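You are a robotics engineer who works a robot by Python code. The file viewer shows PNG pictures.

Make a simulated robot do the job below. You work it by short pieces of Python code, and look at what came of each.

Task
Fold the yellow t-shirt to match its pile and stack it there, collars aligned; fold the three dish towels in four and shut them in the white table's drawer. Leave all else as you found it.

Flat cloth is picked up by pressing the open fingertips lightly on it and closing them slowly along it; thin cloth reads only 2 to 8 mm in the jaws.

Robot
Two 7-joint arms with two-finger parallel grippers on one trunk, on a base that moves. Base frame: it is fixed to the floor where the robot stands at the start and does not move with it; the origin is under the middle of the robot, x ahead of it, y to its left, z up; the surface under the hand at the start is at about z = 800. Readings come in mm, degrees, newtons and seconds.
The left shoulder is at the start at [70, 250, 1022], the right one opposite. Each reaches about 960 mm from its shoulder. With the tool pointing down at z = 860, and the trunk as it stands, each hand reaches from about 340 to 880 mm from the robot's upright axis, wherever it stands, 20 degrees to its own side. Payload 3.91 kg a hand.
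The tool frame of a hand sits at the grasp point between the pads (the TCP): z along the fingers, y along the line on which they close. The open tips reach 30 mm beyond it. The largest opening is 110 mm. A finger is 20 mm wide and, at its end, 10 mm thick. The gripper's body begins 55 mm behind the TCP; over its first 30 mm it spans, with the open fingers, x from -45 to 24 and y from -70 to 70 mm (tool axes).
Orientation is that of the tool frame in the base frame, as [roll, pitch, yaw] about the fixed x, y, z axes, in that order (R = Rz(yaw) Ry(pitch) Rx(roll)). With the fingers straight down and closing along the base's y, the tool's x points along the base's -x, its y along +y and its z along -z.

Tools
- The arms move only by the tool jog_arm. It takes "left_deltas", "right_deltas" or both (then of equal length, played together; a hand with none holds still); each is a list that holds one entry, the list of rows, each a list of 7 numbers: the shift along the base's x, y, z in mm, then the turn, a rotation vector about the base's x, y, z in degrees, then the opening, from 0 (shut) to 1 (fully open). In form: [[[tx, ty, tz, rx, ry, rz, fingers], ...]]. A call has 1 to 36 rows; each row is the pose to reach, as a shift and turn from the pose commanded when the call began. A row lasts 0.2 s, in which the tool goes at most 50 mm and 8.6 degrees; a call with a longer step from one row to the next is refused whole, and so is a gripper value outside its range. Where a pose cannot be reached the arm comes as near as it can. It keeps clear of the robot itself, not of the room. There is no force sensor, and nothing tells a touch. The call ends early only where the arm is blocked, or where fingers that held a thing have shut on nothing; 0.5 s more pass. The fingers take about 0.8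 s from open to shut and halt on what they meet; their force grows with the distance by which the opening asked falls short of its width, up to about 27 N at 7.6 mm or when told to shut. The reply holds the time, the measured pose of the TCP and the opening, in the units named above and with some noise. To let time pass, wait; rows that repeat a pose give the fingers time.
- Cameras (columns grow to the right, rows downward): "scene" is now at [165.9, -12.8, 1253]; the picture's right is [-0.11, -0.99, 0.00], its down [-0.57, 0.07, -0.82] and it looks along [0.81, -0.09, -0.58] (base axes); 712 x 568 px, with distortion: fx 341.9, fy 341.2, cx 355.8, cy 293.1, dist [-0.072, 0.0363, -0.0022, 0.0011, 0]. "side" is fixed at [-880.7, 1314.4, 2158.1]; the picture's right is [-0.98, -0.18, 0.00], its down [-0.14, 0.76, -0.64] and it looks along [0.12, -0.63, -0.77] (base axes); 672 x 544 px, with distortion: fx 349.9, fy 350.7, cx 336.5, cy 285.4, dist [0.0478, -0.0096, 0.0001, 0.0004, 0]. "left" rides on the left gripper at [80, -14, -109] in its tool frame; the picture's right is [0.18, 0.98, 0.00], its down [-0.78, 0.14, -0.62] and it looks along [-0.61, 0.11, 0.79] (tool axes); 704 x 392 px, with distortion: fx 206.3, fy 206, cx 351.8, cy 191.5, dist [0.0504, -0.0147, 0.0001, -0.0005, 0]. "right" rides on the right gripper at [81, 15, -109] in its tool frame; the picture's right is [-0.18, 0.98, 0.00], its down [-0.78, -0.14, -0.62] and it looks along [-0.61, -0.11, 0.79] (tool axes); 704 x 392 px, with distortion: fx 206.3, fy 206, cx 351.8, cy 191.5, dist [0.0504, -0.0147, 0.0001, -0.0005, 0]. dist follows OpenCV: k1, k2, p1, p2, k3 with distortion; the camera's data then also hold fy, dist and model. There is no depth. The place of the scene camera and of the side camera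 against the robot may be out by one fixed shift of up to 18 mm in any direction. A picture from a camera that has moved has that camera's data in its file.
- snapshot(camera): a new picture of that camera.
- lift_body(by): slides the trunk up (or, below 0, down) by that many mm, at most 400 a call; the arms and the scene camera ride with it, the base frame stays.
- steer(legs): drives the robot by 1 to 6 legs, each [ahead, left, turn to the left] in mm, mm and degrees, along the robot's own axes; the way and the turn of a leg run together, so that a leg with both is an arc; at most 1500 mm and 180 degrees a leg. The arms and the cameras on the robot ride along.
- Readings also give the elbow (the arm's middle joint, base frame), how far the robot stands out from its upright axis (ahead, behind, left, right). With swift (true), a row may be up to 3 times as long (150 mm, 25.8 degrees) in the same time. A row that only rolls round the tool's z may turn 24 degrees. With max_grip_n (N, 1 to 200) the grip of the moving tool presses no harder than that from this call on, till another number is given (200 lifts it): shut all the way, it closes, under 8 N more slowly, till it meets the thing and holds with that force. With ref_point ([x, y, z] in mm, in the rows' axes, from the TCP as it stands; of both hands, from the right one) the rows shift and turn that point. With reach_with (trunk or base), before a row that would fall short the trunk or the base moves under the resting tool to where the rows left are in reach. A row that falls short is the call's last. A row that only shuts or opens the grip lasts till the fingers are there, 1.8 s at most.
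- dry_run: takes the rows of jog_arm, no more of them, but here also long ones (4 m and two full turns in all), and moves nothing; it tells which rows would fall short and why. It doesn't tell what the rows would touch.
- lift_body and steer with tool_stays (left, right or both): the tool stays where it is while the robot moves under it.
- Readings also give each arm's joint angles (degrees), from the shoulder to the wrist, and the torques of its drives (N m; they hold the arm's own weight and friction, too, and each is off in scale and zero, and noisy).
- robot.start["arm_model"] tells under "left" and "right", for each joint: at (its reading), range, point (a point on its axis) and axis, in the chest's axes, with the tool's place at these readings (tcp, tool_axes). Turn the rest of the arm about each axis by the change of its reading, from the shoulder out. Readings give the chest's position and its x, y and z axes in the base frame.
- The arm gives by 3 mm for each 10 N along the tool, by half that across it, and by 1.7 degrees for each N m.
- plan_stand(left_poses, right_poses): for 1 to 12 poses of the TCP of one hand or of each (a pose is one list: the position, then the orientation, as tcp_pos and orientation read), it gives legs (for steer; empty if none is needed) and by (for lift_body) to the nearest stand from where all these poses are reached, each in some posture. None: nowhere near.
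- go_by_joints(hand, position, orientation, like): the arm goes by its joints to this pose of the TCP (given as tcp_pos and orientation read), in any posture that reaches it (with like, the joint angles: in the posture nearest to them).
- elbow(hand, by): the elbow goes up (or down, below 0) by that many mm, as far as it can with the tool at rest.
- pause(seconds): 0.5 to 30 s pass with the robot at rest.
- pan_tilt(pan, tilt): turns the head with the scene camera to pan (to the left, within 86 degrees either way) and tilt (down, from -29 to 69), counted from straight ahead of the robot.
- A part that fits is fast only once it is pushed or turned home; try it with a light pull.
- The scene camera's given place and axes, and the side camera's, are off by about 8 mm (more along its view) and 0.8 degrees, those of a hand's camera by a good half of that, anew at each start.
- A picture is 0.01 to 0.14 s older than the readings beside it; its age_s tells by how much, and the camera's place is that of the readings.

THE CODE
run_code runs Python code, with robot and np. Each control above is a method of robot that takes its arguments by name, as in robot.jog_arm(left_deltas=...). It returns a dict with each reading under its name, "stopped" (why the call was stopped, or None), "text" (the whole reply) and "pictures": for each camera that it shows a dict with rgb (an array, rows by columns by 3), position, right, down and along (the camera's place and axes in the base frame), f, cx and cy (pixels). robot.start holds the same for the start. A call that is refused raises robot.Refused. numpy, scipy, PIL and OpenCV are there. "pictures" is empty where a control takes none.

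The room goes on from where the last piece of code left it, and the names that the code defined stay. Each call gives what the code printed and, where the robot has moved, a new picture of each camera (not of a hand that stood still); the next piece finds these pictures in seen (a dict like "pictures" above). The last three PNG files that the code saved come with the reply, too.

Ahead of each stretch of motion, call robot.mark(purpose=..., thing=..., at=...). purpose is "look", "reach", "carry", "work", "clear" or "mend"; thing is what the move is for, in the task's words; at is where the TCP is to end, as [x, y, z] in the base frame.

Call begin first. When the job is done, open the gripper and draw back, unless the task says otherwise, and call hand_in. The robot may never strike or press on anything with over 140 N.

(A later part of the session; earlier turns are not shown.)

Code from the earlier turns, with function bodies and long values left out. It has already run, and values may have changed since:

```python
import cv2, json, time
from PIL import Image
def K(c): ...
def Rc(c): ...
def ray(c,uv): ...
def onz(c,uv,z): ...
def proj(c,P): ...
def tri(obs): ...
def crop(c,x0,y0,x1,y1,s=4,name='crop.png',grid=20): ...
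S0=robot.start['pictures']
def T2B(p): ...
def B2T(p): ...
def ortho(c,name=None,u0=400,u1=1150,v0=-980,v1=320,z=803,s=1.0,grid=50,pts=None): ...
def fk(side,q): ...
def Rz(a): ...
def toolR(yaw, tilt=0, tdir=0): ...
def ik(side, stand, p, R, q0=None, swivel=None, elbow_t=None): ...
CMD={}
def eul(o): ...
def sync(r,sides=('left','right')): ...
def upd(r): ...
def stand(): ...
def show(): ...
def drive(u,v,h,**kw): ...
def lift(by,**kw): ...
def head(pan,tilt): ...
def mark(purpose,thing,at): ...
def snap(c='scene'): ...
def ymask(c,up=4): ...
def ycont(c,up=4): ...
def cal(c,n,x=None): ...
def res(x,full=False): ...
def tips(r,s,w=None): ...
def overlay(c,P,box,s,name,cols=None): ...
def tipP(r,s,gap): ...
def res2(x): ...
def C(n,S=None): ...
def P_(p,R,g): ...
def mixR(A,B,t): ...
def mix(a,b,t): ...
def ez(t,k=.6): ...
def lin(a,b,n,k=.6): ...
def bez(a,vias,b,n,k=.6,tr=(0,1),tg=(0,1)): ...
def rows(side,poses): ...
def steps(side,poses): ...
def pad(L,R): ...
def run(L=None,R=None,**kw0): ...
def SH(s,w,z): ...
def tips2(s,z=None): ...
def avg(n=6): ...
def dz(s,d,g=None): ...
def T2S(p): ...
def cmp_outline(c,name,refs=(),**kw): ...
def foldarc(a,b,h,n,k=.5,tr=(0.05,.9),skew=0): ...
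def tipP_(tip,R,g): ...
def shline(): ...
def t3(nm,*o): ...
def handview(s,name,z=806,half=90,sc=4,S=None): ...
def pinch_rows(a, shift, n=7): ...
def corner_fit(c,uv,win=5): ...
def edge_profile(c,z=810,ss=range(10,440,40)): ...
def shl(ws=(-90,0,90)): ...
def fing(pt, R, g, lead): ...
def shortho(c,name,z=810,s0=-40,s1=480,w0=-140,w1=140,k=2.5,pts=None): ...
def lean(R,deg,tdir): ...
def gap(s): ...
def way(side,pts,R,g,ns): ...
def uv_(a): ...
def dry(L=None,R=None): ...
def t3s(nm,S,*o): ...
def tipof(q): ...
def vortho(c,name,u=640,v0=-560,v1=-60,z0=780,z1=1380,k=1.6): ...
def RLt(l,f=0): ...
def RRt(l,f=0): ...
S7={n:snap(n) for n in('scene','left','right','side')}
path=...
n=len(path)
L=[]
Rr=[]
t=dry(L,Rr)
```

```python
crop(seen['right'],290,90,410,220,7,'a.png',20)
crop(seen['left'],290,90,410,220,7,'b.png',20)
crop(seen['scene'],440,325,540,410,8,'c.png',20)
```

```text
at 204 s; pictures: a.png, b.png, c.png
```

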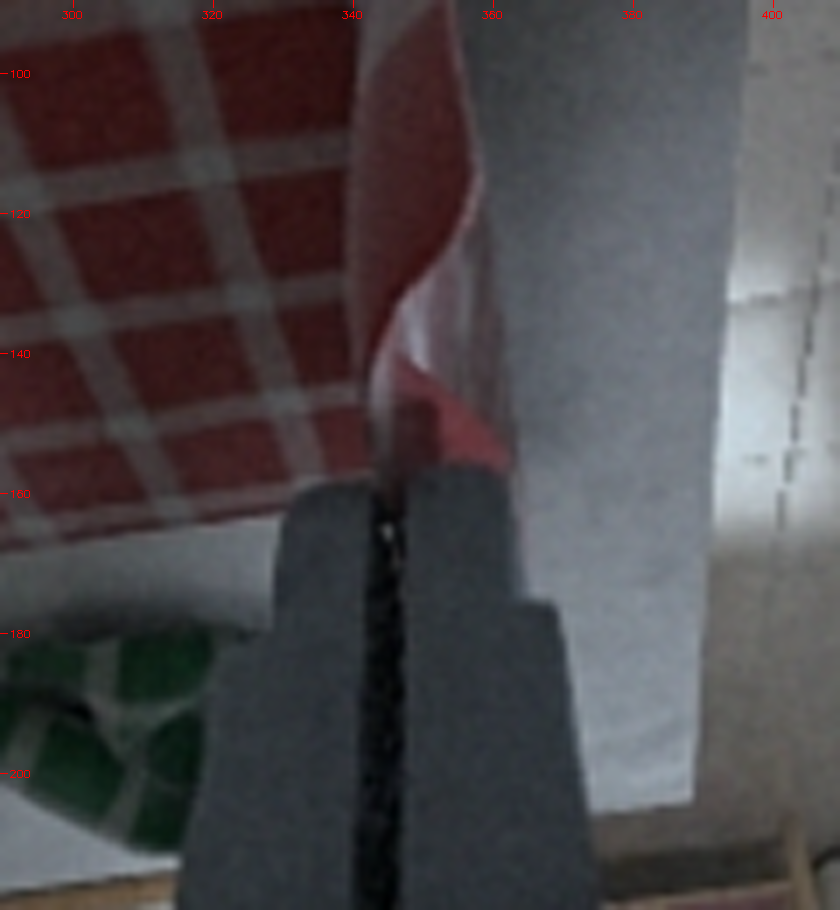

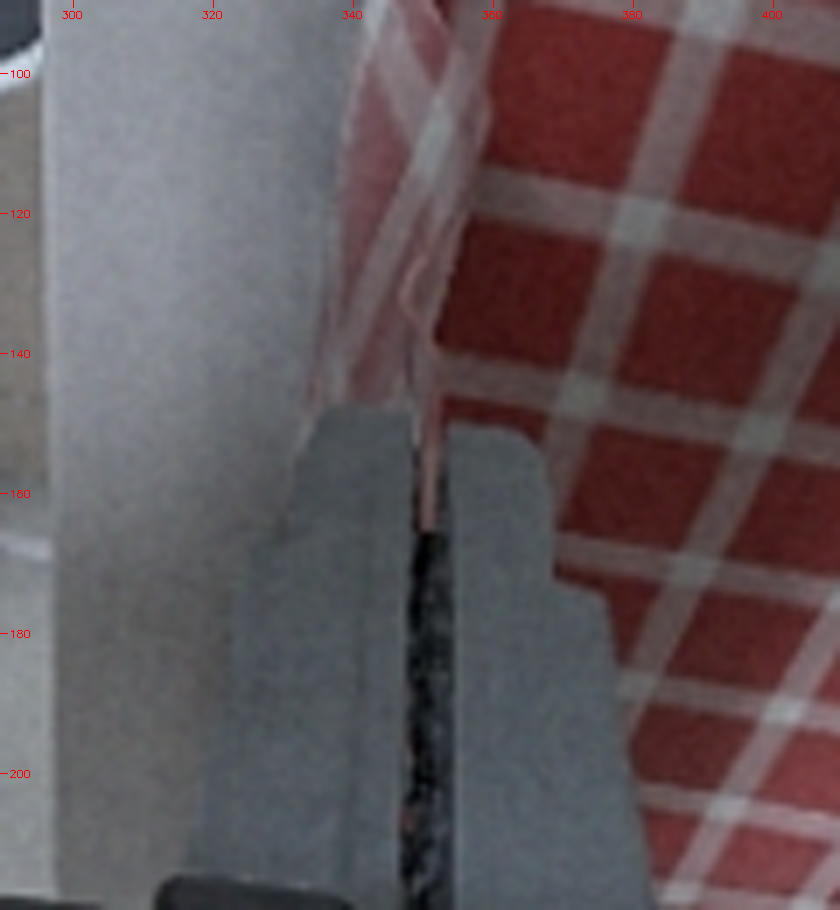

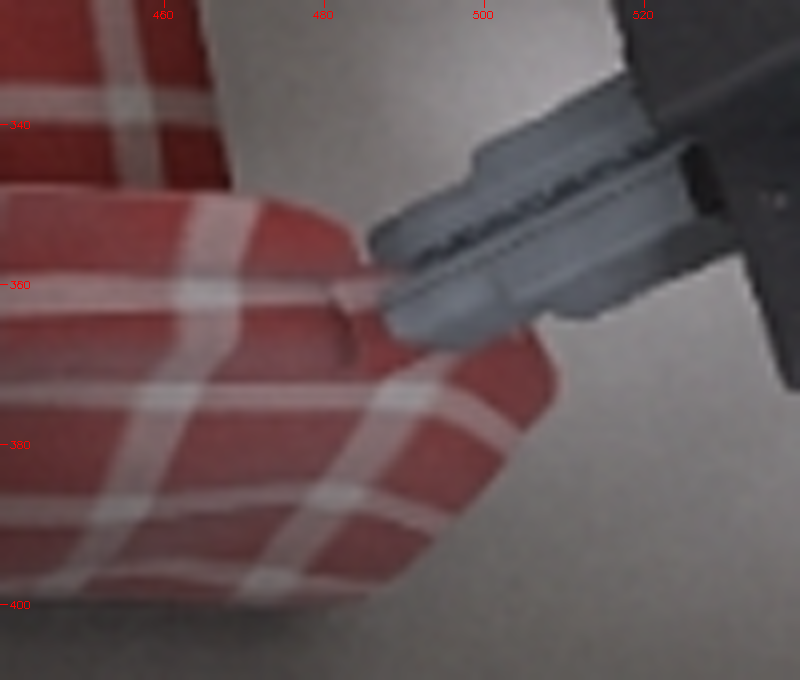

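```python
def tipbez(side,ctrl,R1,g,n,k=.5,tr=(0,1),g0=None,tg=(0,1)):
    a=CMD[side] if isinstance(side,str) else side
    p0=tipof(a);out=[]
    for i in range(n):
        t=ez((i+1)/n,k);pts=[np.array(p0,float)]+[np.array(v,float) for v in ctrl]
        while len(pts)>1: pts=[pts[j]*(1-t)+pts[j+1]*t for j in range(len(pts)-1)]
        f=lambda r:float(np.clip(((i+1)/n-r[0])/(r[1]-r[0]),0,1))
        out.append(tipP_(pts[0],mixR(a['R'],R1,ez(f(tr),.3)),a['g']+(g-a['g'])*f(tg)))
    return out
L=tipbez('left',[(640,-133,985),(725,-141,890),(769,-143,817)],RLt(8,-28),0,14,.6)
Rr=tipbez('right',[(634,-423,985),(713,-431,890),(755,-433,820)],RRt(24,-28),0,14,.6)
for a,b in zip(L,Rr): print(tipof(a).round(0),tipof(b).round(0),round(np.hypot(tipof(a)[0]-555,tipof(a)[2]-805)))
t=dry(L,Rr);print(t)
if 'every row' in t:
    mark('work','red dish towel: first fold',L[-1]['p'])
    run(L,Rr);show()
    ortho(C('scene'),'a.png',u0=480,u1=880,v0=-520,v1=-60,z=806,s=2.2,grid=20)
    handview('left','b.png',half=100);handview('right','c.png',half=100)
```

```text
[ 551. -129. 1000.] [ 550. -419. 1000.] 195
[ 567. -129.  996.] [ 565. -419.  996.] 191
[ 586. -131.  989.] [ 583. -421.  989.] 186
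[ 607. -132.  979.] [ 603. -422.  979.] 181
[ 630. -133.  965.] [ 624. -423.  965.] 177
[ 653. -135.  949.] [ 646. -425.  949.] 174
[ 676. -137.  930.] [ 667. -427.  931.] 174
[ 697. -138.  910.] [ 687. -428.  911.] 176
[ 715. -140.  890.] [ 704. -430.  891.] 182
[ 732. -141.  870.] [ 720. -431.  872.] 189
[ 745. -142.  853.] [ 733. -432.  854.] 196
[ 756. -142.  837.] [ 743. -432.  840.] 204
[ 764. -143.  825.] [ 750. -433.  828.] 210
[ 769. -143.  817.] [ 755. -433.  820.] 214
left rows 14 maxstep [30.3  2.3]
right rows 14 maxstep [28.9  2.3]
every row is in reach
every row is in reach
t 208.3 stopped None stand [ 172.9 -195.3    0.  1294.7] out [770.0, 290.0, 380.0, 550.0]
  left tcp [ 782.6 -138.6  843.2] cmd [ 782.9 -138.8  843.2] w 2.0 elb [ 597.  116. 1129.] q [ 65.  12. -88.  53.  97. -88. -49.] tq [25.8 -0.7  9.7  1.7 -0.  -0.8  0.1]
  right tcp [ 767.5 -445.5  845.2] cmd [ 767.9 -445.2  844.2] w 2.3 elb [ 550. -669. 1172.] q [ 69.  37. -99.  64. 119. -77. -66.] tq [20.5  4.8  8.8  0.5  0.3 -0.7 -0.1]
at 208 s; pictures: scene, right, left, side, a.png, b.png, c.png
```

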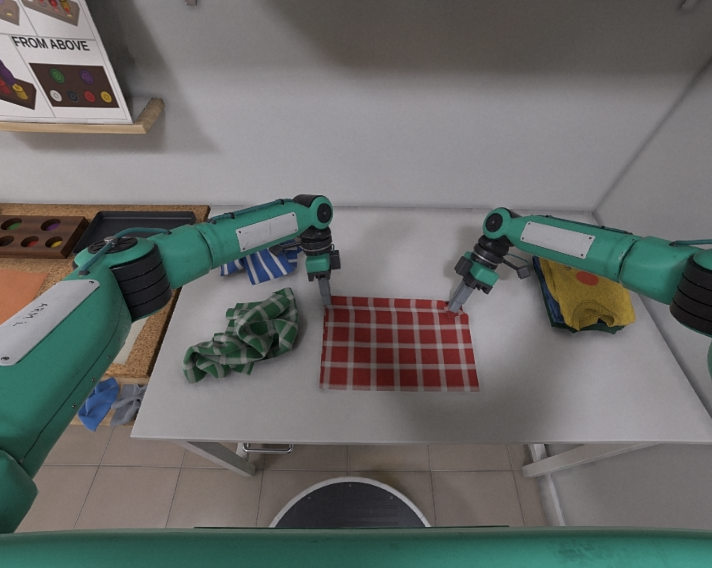

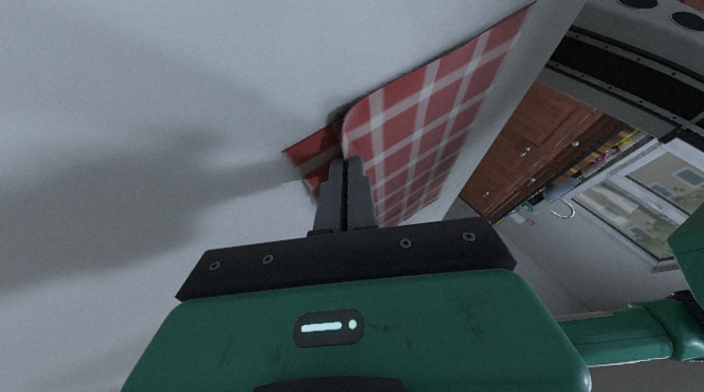

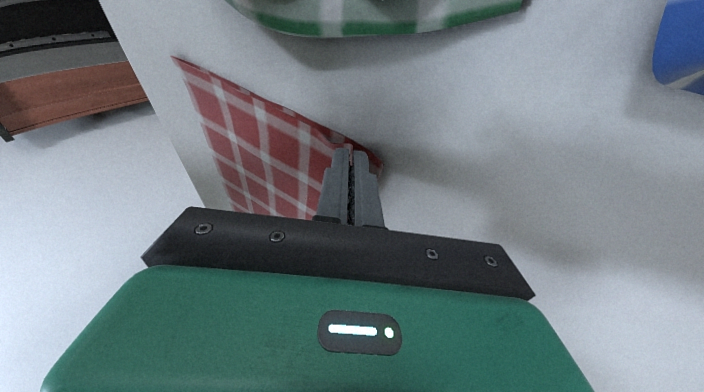

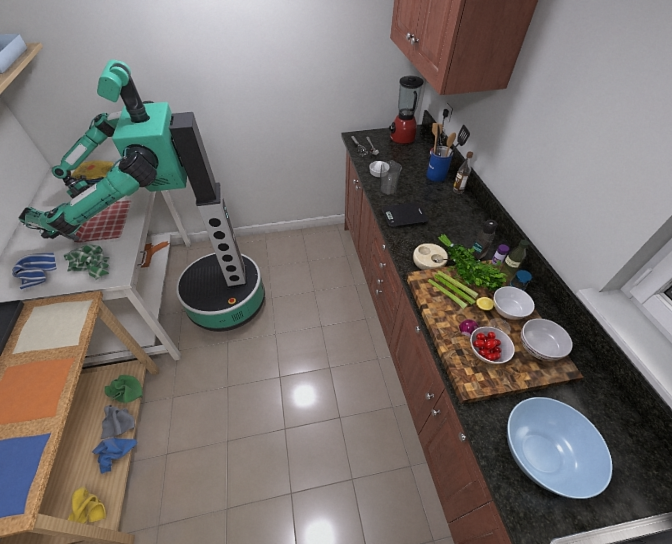

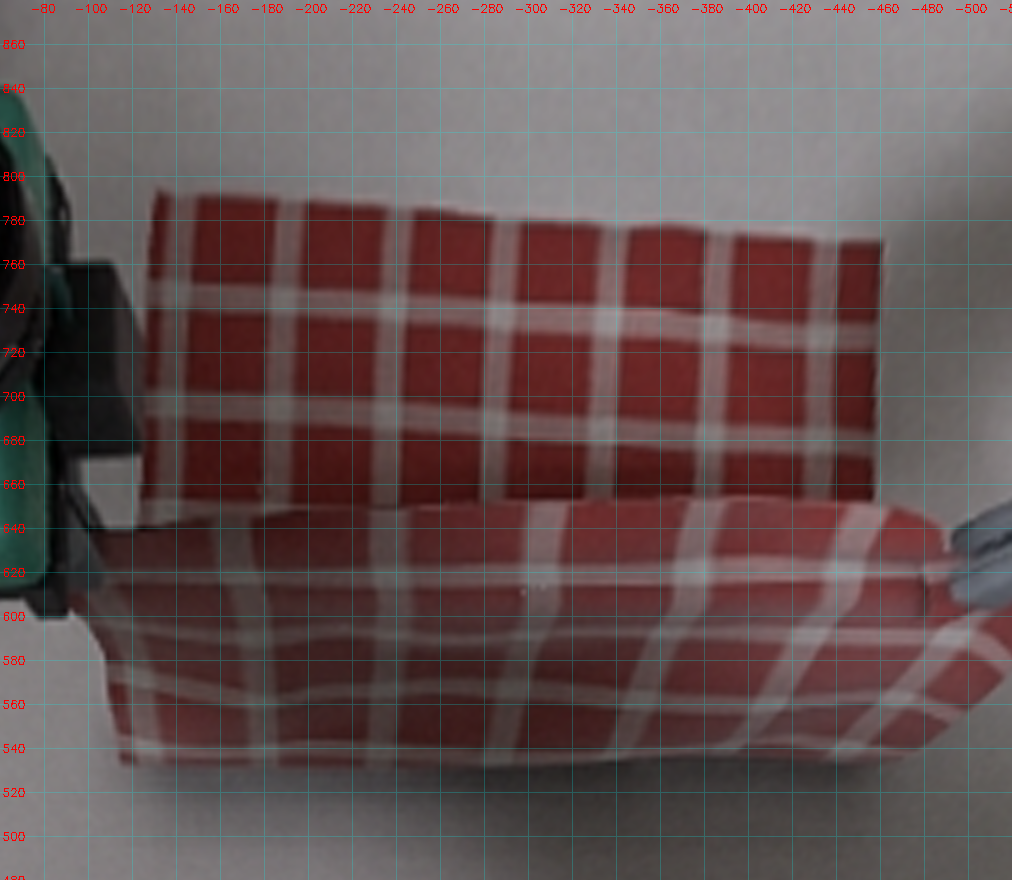

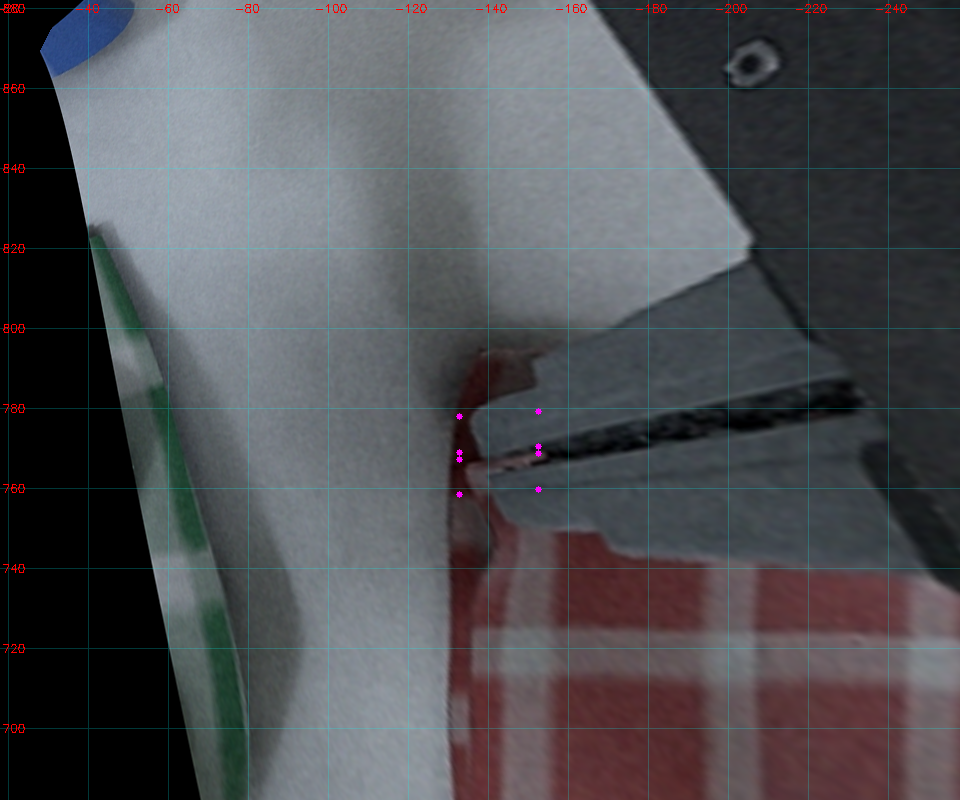

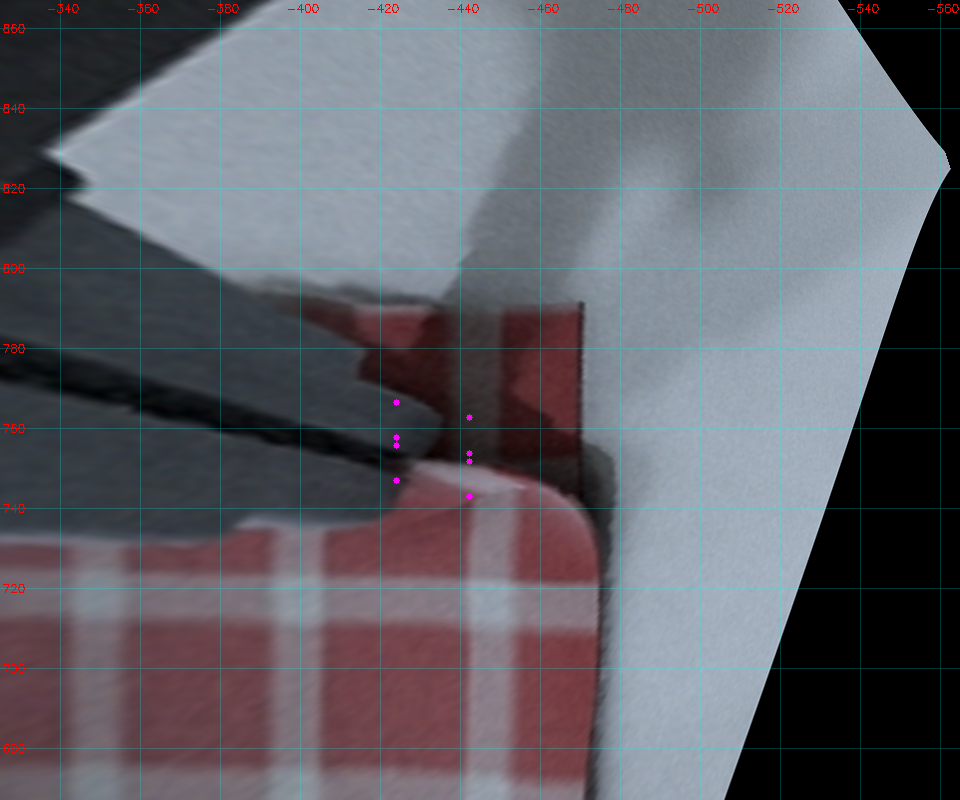

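```python
ortho(C('scene'),'a.png',u0=480,u1=880,v0=-520,v1=-60,z=806,s=2.2,grid=20)
a=CMD['left'];fw=(1,0,0)
k1=fing((768,-143,820),RLt(8,-16),.12,fw)
k2=fing((774,-143,818),RLt(6,-4),.2,fw)
k3=fing((790,-143,813),RLt(3,8),.2,fw)
k4=fing((808,-143,810.5),RLt(2,10),.2,fw)
k5=fing((818,-143,832),RLt(0,10),.25,fw)
L=lin(a,k1,2,0)+lin(k1,k2,2,0)+lin(k2,k3,2,0)+lin(k3,k4,2,0)+lin(k4,k5,2,0)
b=CMD['right']
m1=fing((746,-431,825),RRt(20,-18),.15,fw)
m2=fing((722,-414,826),RRt(10,0),.36,fw)
Rr=lin(b,m1,3,0)+lin(m1,m2,5,.4)
def lowest(q):
    w=q['g']*110
    P=q['p']+np.array([[xx,sg*(w/2+yy),30] for sg in(-1,1) for yy in(0,10) for xx in(-10,10)])@q['R'].T
    return P[:,2].min()
print([round(lowest(q)) for q in L],[round(lowest(q)) for q in Rr],lowest(a),lowest(b))
t=dry(L,Rr);print(t)
if 'every row' in t:
    mark('work','red dish towel: let go and smooth its corners',L[-1]['p'])
    run(L,Rr);show()
    handview('left','b.png',half=100);handview('right','c.png',half=100)
```

```text
[811, 812, 813, 815, 814, 811, 810, 808, 819, 830] [812, 813, 814, 815, 816, 819, 822, 824] 811.0764588273071 811.7140129728281
left rows 10 maxstep [12.7  6.2]
right rows 10 maxstep [7.4 4.9]
every row is in reach
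every row is in reach
t 210.9 stopped None stand [ 172.9 -195.3    0.  1294. ] out [700.0, 290.0, 430.0, 600.0]
  left tcp [ 826.  -143.1  863.6] cmd [ 826.3 -143.   863.9] w 28.1 elb [ 605.  157. 1169.] q [ 71.  18. -98.  76.  66. -68. -25.] tq [25.7 -0.8 11.8  1.4 -0.3 -0.   0. ]
  right tcp [ 741.4 -419.4  856.1] cmd [ 741.8 -419.2  855.5] w 39.4 elb [ 533. -709. 1219.] q [  77.   44. -109.   94.   84.  -55.  -38.] tq [18.5  1.7 10.7  3.   0.3 -0.3 -0.2]
at 211 s; pictures: scene, right, left, side, a.png, b.png, c.png
```

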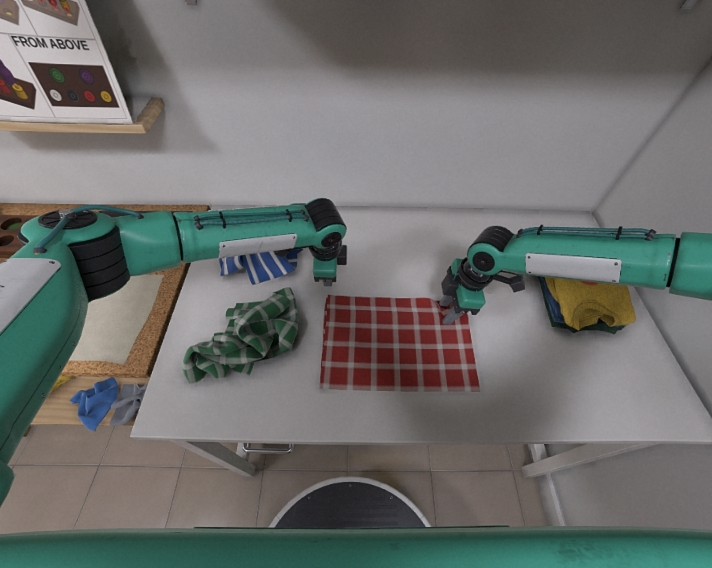

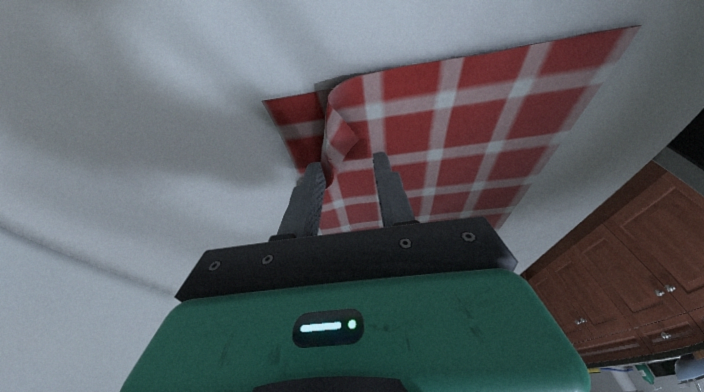

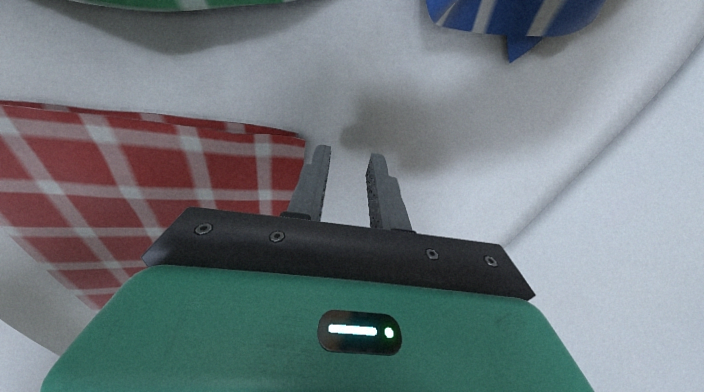

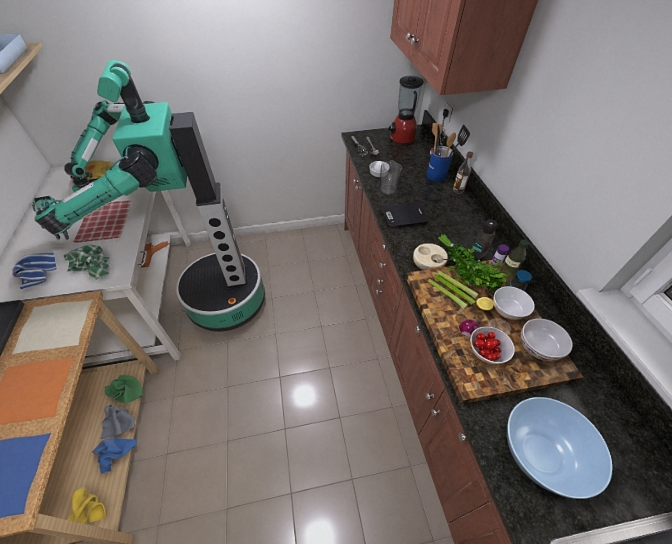

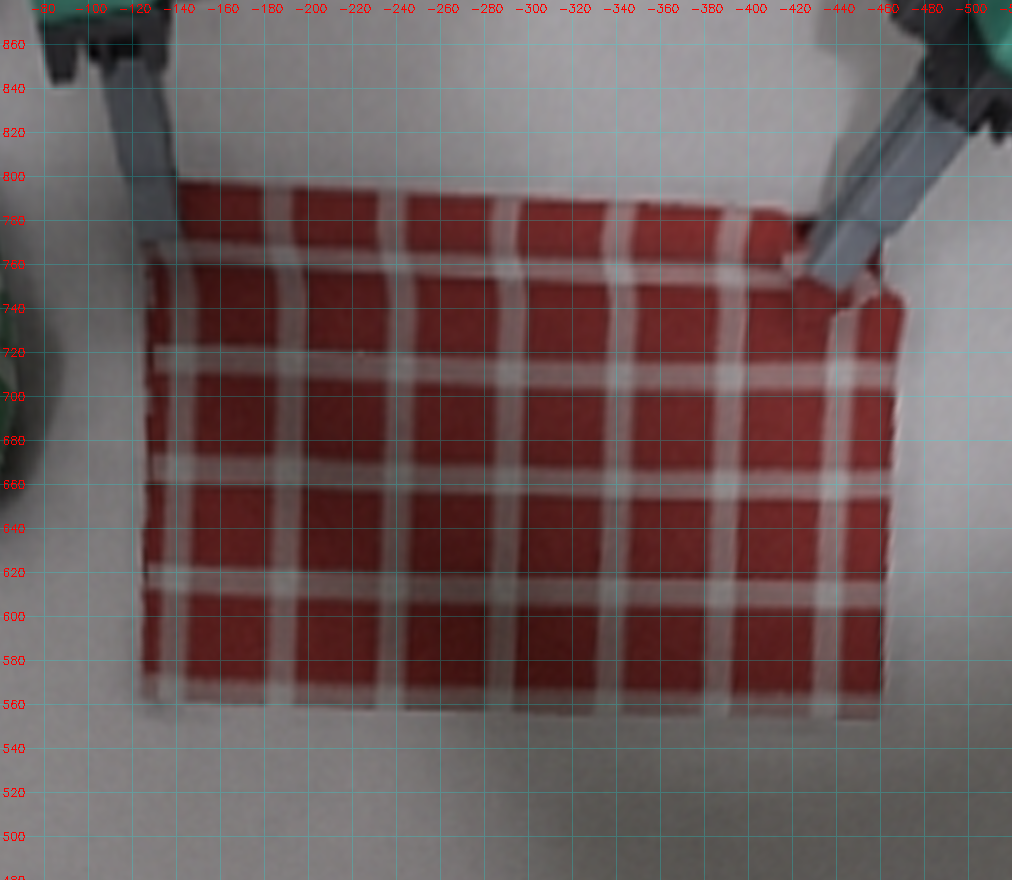

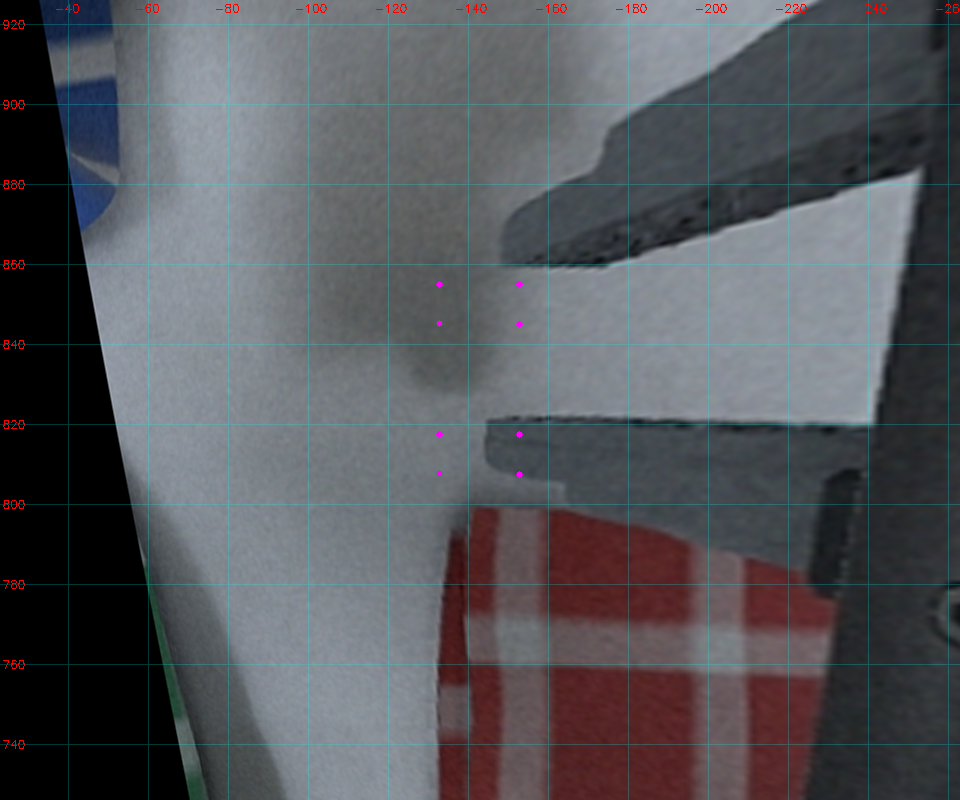

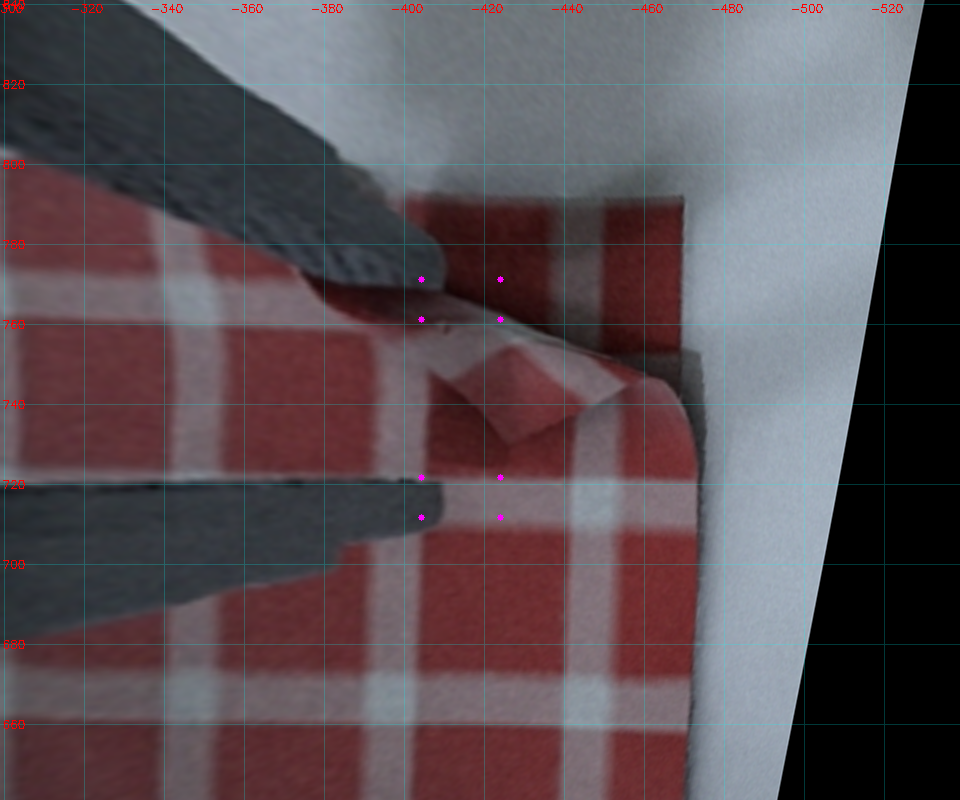

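```python
b=CMD['right']
R1=lean(toolR(70,0,0),14,-20);d=uv_(-20)
m1=fing((724,-425,814),R1,.36,d)
m2=fing((755,-440,813),R1,.36,d)
m3=fing((785,-457,811.5),R1,.36,d)
m4=fing((803,-467,812),R1,.36,d)
m5=fing((806,-470,850),R1,.36,d)
Rr=lin(b,m1,4,0)+lin(m1,m2,3,0)+lin(m2,m3,3,0)+lin(m3,m4,2,0)+lin(m4,m5,2,0)
print([round(lowest(q)) for q in Rr])
t=dry(None,Rr);print(t)
if 'every row' in t:
    mark('work','red dish towel: smooth its corner',m4['p'])
    run(None,Rr);show()
    handview('right','c.png',half=100)
    ortho(cal(snap(),'scene'),'a.png',u0=480,u1=880,v0=-520,v1=-60,z=806,s=2.2,grid=20)
```

```text
[821, 818, 815, 812, 811, 811, 811, 810, 810, 809, 809, 810, 829, 848]
right rows 14 maxstep [19.1  6.8]
every row is in reach
every row is in reach
t 214.1 stopped None stand [ 172.9 -195.3    0.  1293.9] out [700.0, 290.0, 430.0, 590.0]
  left tcp [ 825.8 -142.6  863.9] cmd [ 826.3 -143.   863.9] w 28.1 elb [ 605.  158. 1169.] q [ 72.  18. -98.  76.  66. -68. -25.] tq [25.2 -1.3 11.8  1.4 -0.3 -0.1  0. ]
  right tcp [ 816.7 -474.8  884.4] cmd [ 817.2 -474.1  883.9] w 39.4 elb [ 544. -701. 1240.] q [  81.   42. -111.   90.   67.  -59.  -12.] tq [19.6 -0.6 11.4  1.4 -0.  -0.2 -0.2]
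at 214 s; pictures: scene, right, side, c.png, a.png
```

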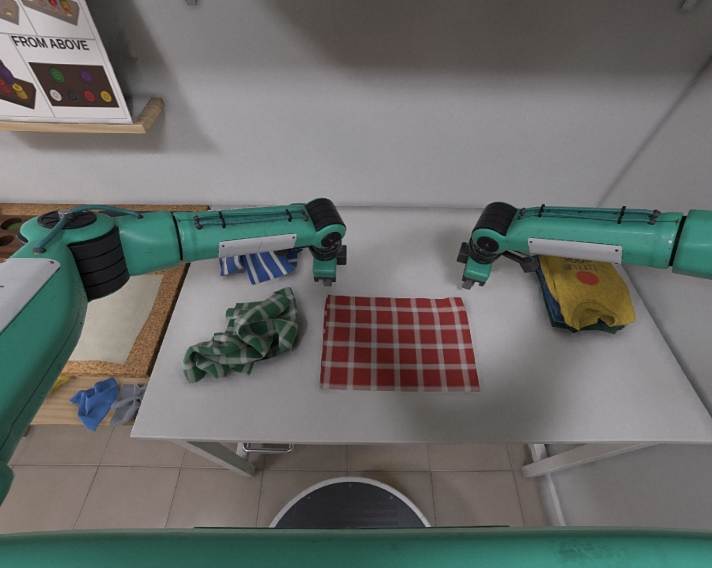

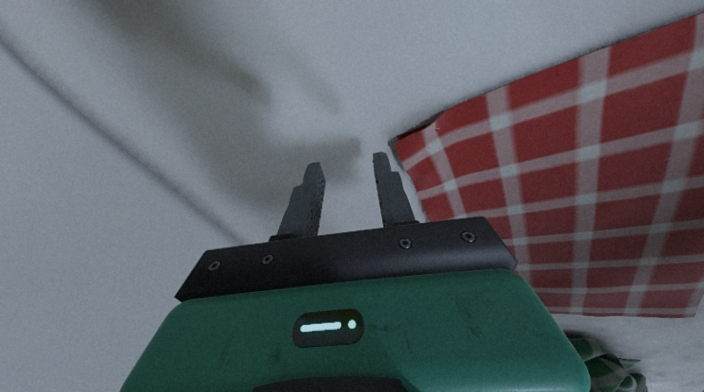

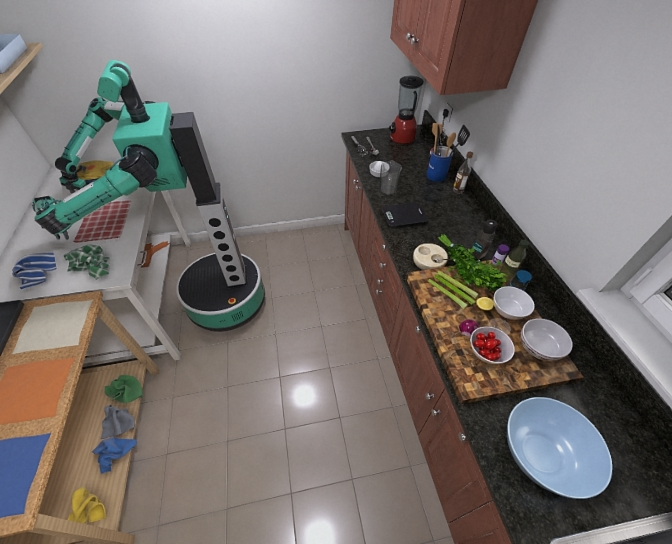

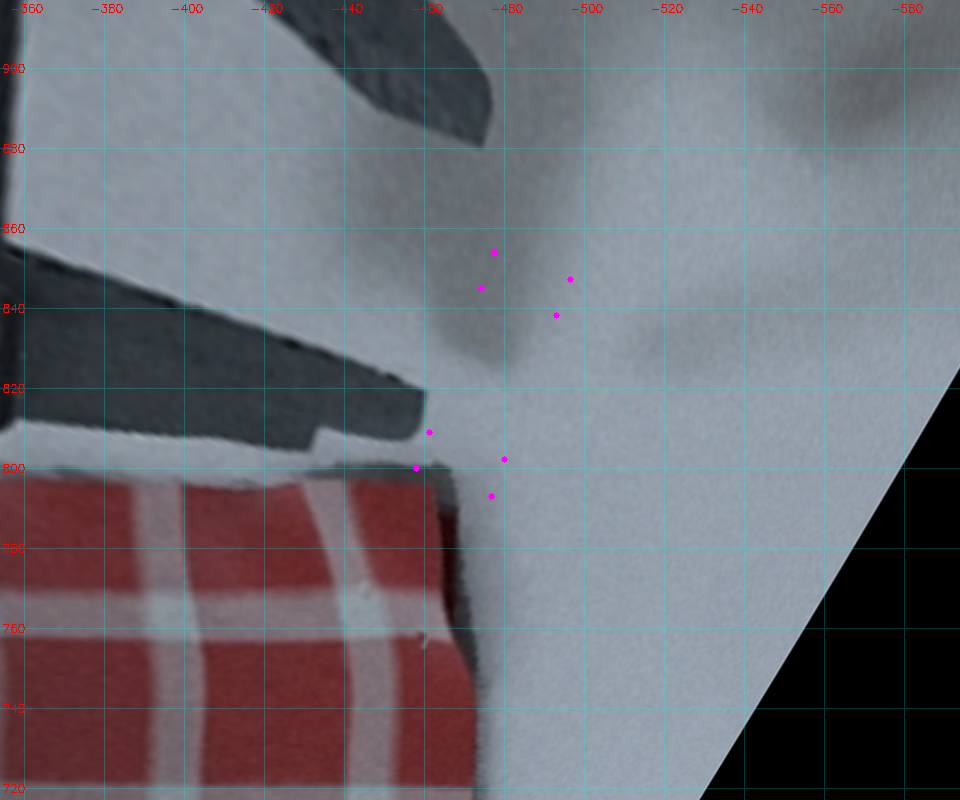

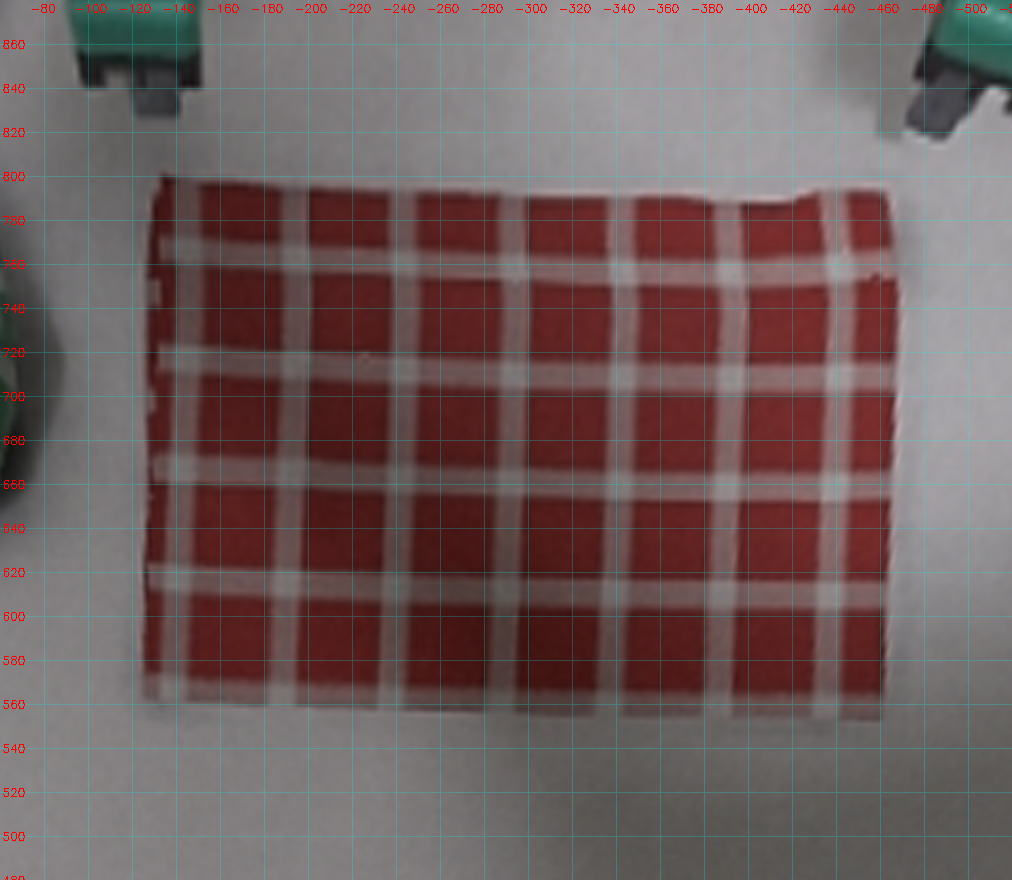

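```python
S8={n:snap(n) for n in('scene','side')}
crop(S8['scene'],120,420,380,540,4,'a.png',20)
crop(S8['side'],90,170,290,380,5,'b.png',20)
s0=robot.start['pictures']
Image.fromarray(cv2.resize(s0['scene']['rgb'],None,fx=1.6,fy=1.6,interpolation=cv2.INTER_CUBIC)).save('c.png')
print(B2T(C('scene',S8)['position']),B2T(C('side',S8)['position']),B2T(s0['scene']['position']))
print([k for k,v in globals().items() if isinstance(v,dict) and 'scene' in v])
```

```text
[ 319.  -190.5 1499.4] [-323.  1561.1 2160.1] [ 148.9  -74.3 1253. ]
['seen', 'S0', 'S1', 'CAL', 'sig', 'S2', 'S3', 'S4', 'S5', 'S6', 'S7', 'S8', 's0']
at 214 s; pictures: a.png, b.png, c.png
```

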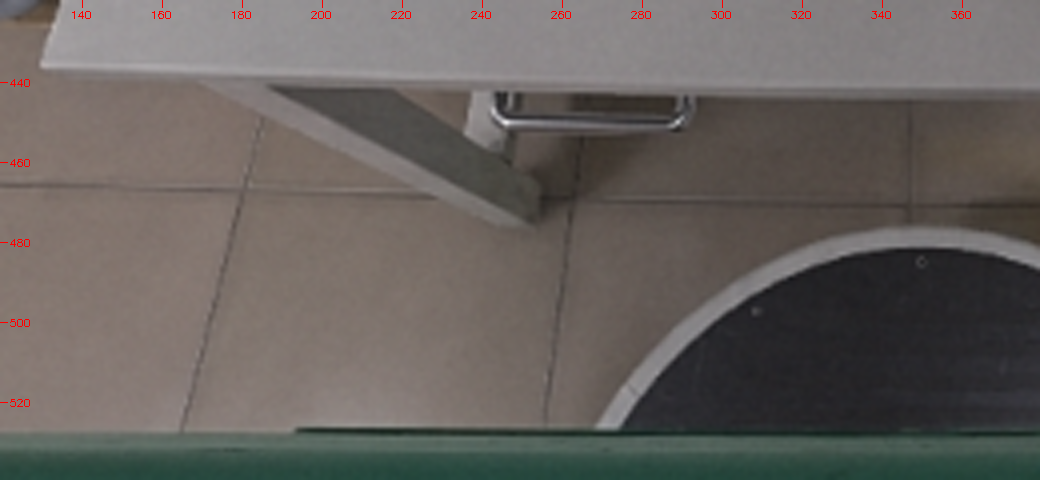

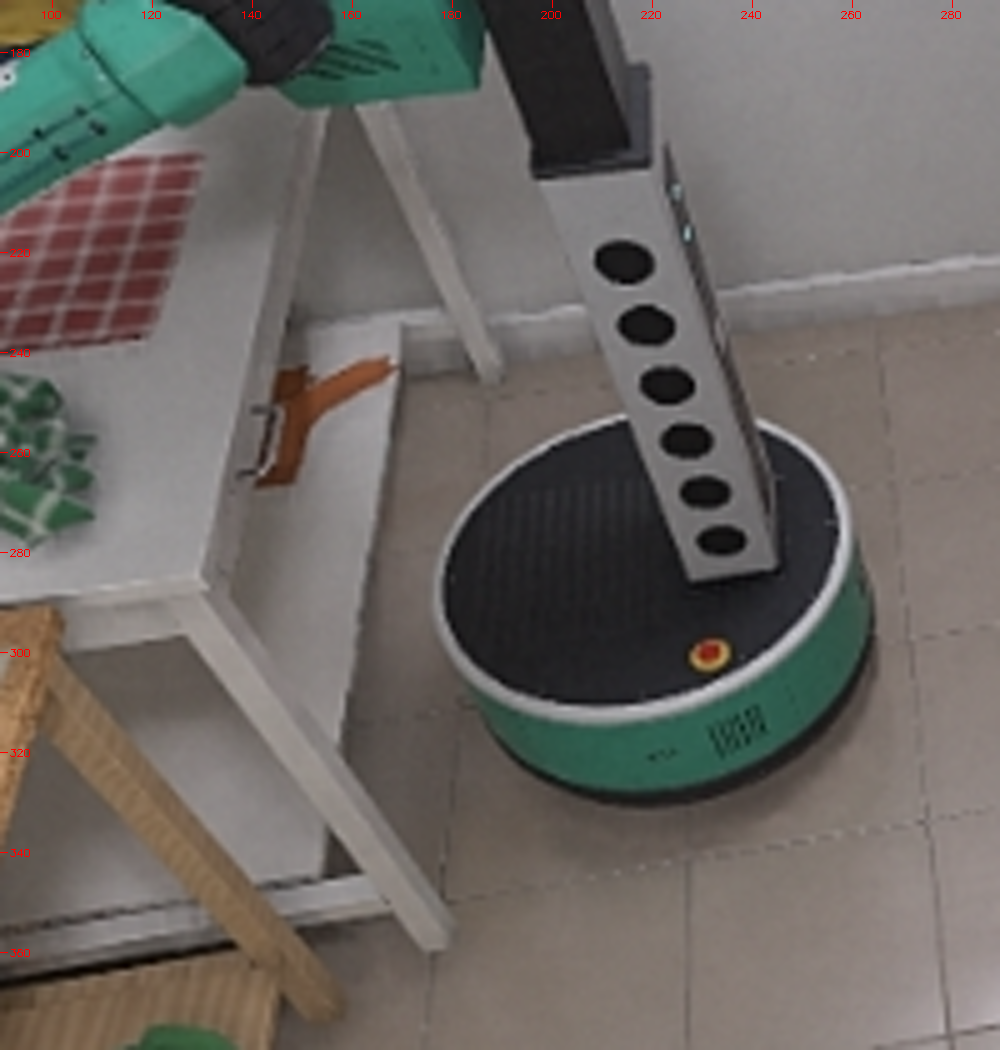

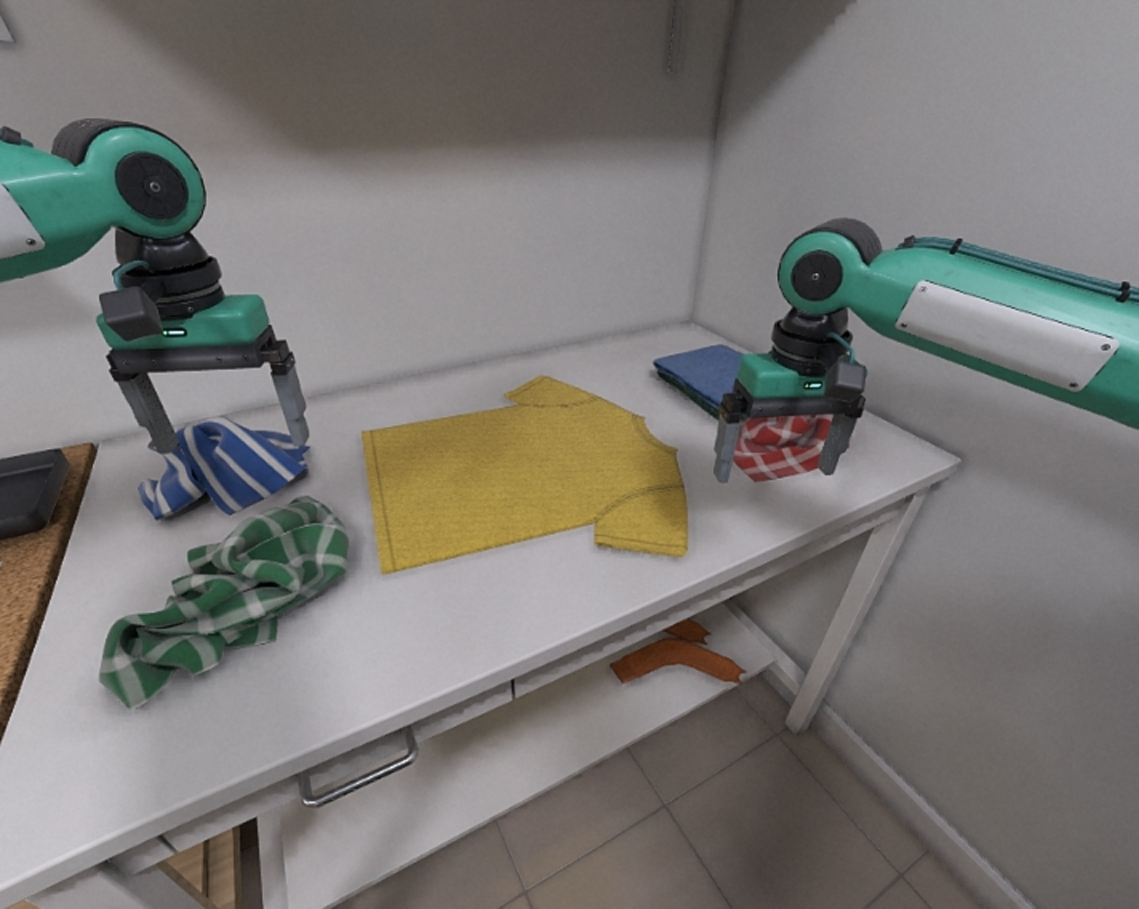

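```python
crop(S0['scene'],80,400,340,560,4,'a.png',20)
c0=cal(S0['scene'],'scene');c1=C('scene',S8);c2=C('side',S8)
print(B2T(c0['position']))
def tt(nm,*o):
    P,e=tri(list(o));print(nm,B2T(P),np.round(e,1));return B2T(P)
hl=tt('hL',(c0,(193,502)),(c1,(245,450)))
hr=tt('hR',(c0,(257,474)),(c1,(290,451.5)))
hl=tt('hL',(c0,(193,502)),(c1,(245,450)),(c2,(142.5,263.5)))
hr=tt('hR',(c0,(257,474)),(c1,(290,451.5)),(c2,(144.5,251.5)))
def onplane(c,uv,ax,val):
    p0=B2T(np.array(c['position']));p1=B2T(onz(c,uv,0)[0]);d=p1-p0
    return p0+d*(val-p0[ax])/d[ax]
for uv in[(320,426),(320.5,436),(101,523),(108,533),(190,485),(257,456)]:
    print(uv,[onplane(c0,uv,0,u).round(0) for u in(470,480,490)])
for uv in[(228,286),(245,283),(197,206),(223,203)]:
    print('col',uv,[onplane(c2,uv,1,v).round(0) for v in(-135,-115)])
```

```text
[ 153.6  -68.5 1262.6]
hL [448.9  26.  746.7] [0.7 0.5]
hR [447.3 -66.5 743.6] [0.6 0.4]
hL [452.9  28.7 736.5] [1.9 1.2 0.2]
hR [451.5 -65.4 737.1] [1.3 1.4 0.7]
(320, 426) [array([ 470., -184.,  755.]), array([ 480., -188.,  739.]), array([ 490., -191.,  723.])]
(320.5, 436) [array([ 470., -183.,  726.]), array([ 480., -187.,  709.]), array([ 490., -190.,  692.])]
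(101, 523) [array([470., 132., 762.]), array([480., 139., 746.]), array([490., 145., 731.])]
(108, 533) [array([470., 135., 733.]), array([480., 141., 716.]), array([490., 148., 699.])]
(190, 485) [array([470.,  24., 755.]), array([480.,  27., 739.]), array([490.,  29., 723.])]
(257, 456) [array([470., -76., 752.]), array([480., -76., 736.]), array([490., -76., 720.])]
col (228, 286) [array([ 105., -135.,  263.]), array([ 100., -115.,  285.])]
col (245, 283) [array([ -13., -135.,  267.]), array([ -16., -115.,  289.])]
col (197, 206) [array([ 109., -135.,  950.]), array([ 104., -115.,  964.])]
col (223, 203) [array([ -30., -135.,  950.]), array([ -33., -115.,  964.])]
at 214 s; pictures: a.png
```

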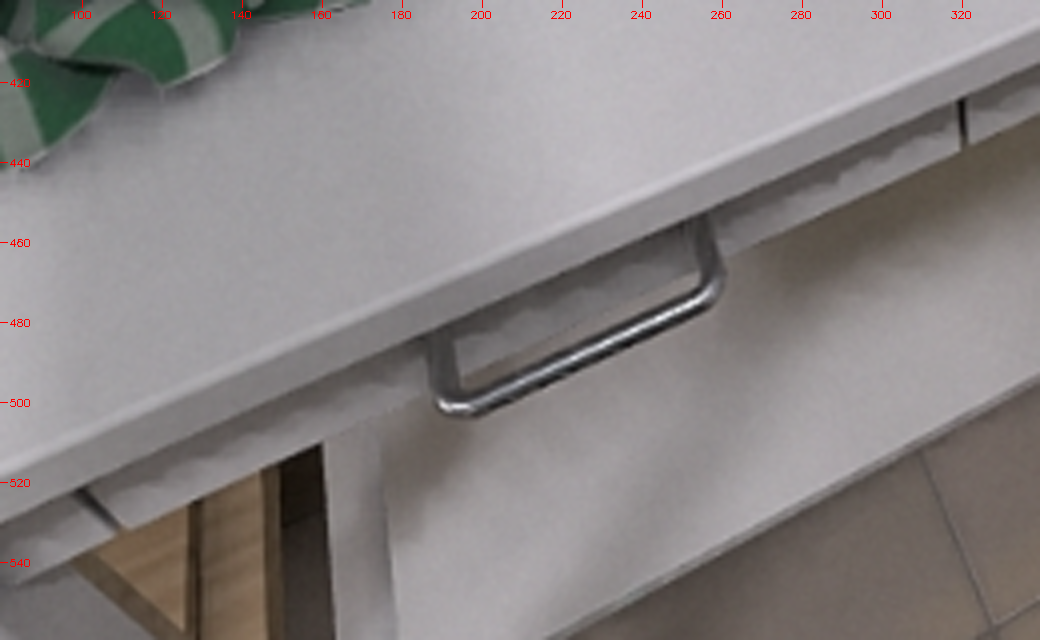

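```python
def barP(u,z,f,g,back=15,v=-20):
    R=RLt(0,f);return P_(np.array([u,v,z])-back*R[:,2],R,g)
pre=barP(450,741,62,.36,back=75)
a=CMD['left']
L=bez(a,[(760,-120,990),(420,-30,960),(370,-20,860)],pre,20,.6,tr=(.15,.95))
for q in L: print(q['p'].round(0),(q['p']-160*q['R'][:,2]).round(0))
print(dry(L))
g=barP(450,741,62,.36);g0=barP(450,741,62,0)
pull=[barP(450-300*ez((i+1)/12,.5),741,62-45*np.clip((i-1)/10,0,1),0) for i in range(12)]
print(dry(L+lin(pre,g,2)+[g0]+pull))
```

```text
[ 819. -141.  876.] [ 791. -141. 1033.]
[ 806. -137.  890.] [ 779. -137. 1047.]
[ 787. -131.  904.] [ 760. -131. 1062.]
[ 761. -123.  918.] [ 727. -123. 1074.]
[ 729. -114.  929.] [ 687. -114. 1083.]
[ 690. -103.  937.] [ 640. -103. 1089.]
[647. -92. 941.] [ 588.  -92. 1089.]
[602. -79. 940.] [ 534.  -79. 1085.]
[557. -68. 934.] [ 481.  -68. 1075.]
[516. -56. 925.] [ 430.  -56. 1060.]
[478. -47. 912.] [ 384.  -47. 1042.]
[447. -38. 896.] [ 345.  -38. 1019.]
[423. -32. 879.] [313. -32. 995.]
[405. -27. 861.] [288. -27. 970.]
[393. -24. 842.] [270. -24. 944.]
[386. -22. 825.] [257. -22. 920.]
[383. -21. 809.] [249. -21. 897.]
[382. -20. 795.] [244. -20. 877.]
[383. -20. 784.] [241. -20. 860.]
[384. -20. 776.] [243. -20. 851.]
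left rows 20 maxstep [46.6  3.7]
every row is in reach
every row is in reach
left rows 35 maxstep [46.6  4.5]
every row is in reach
every row is in reach
at 214 s; pictures: scene, side
```

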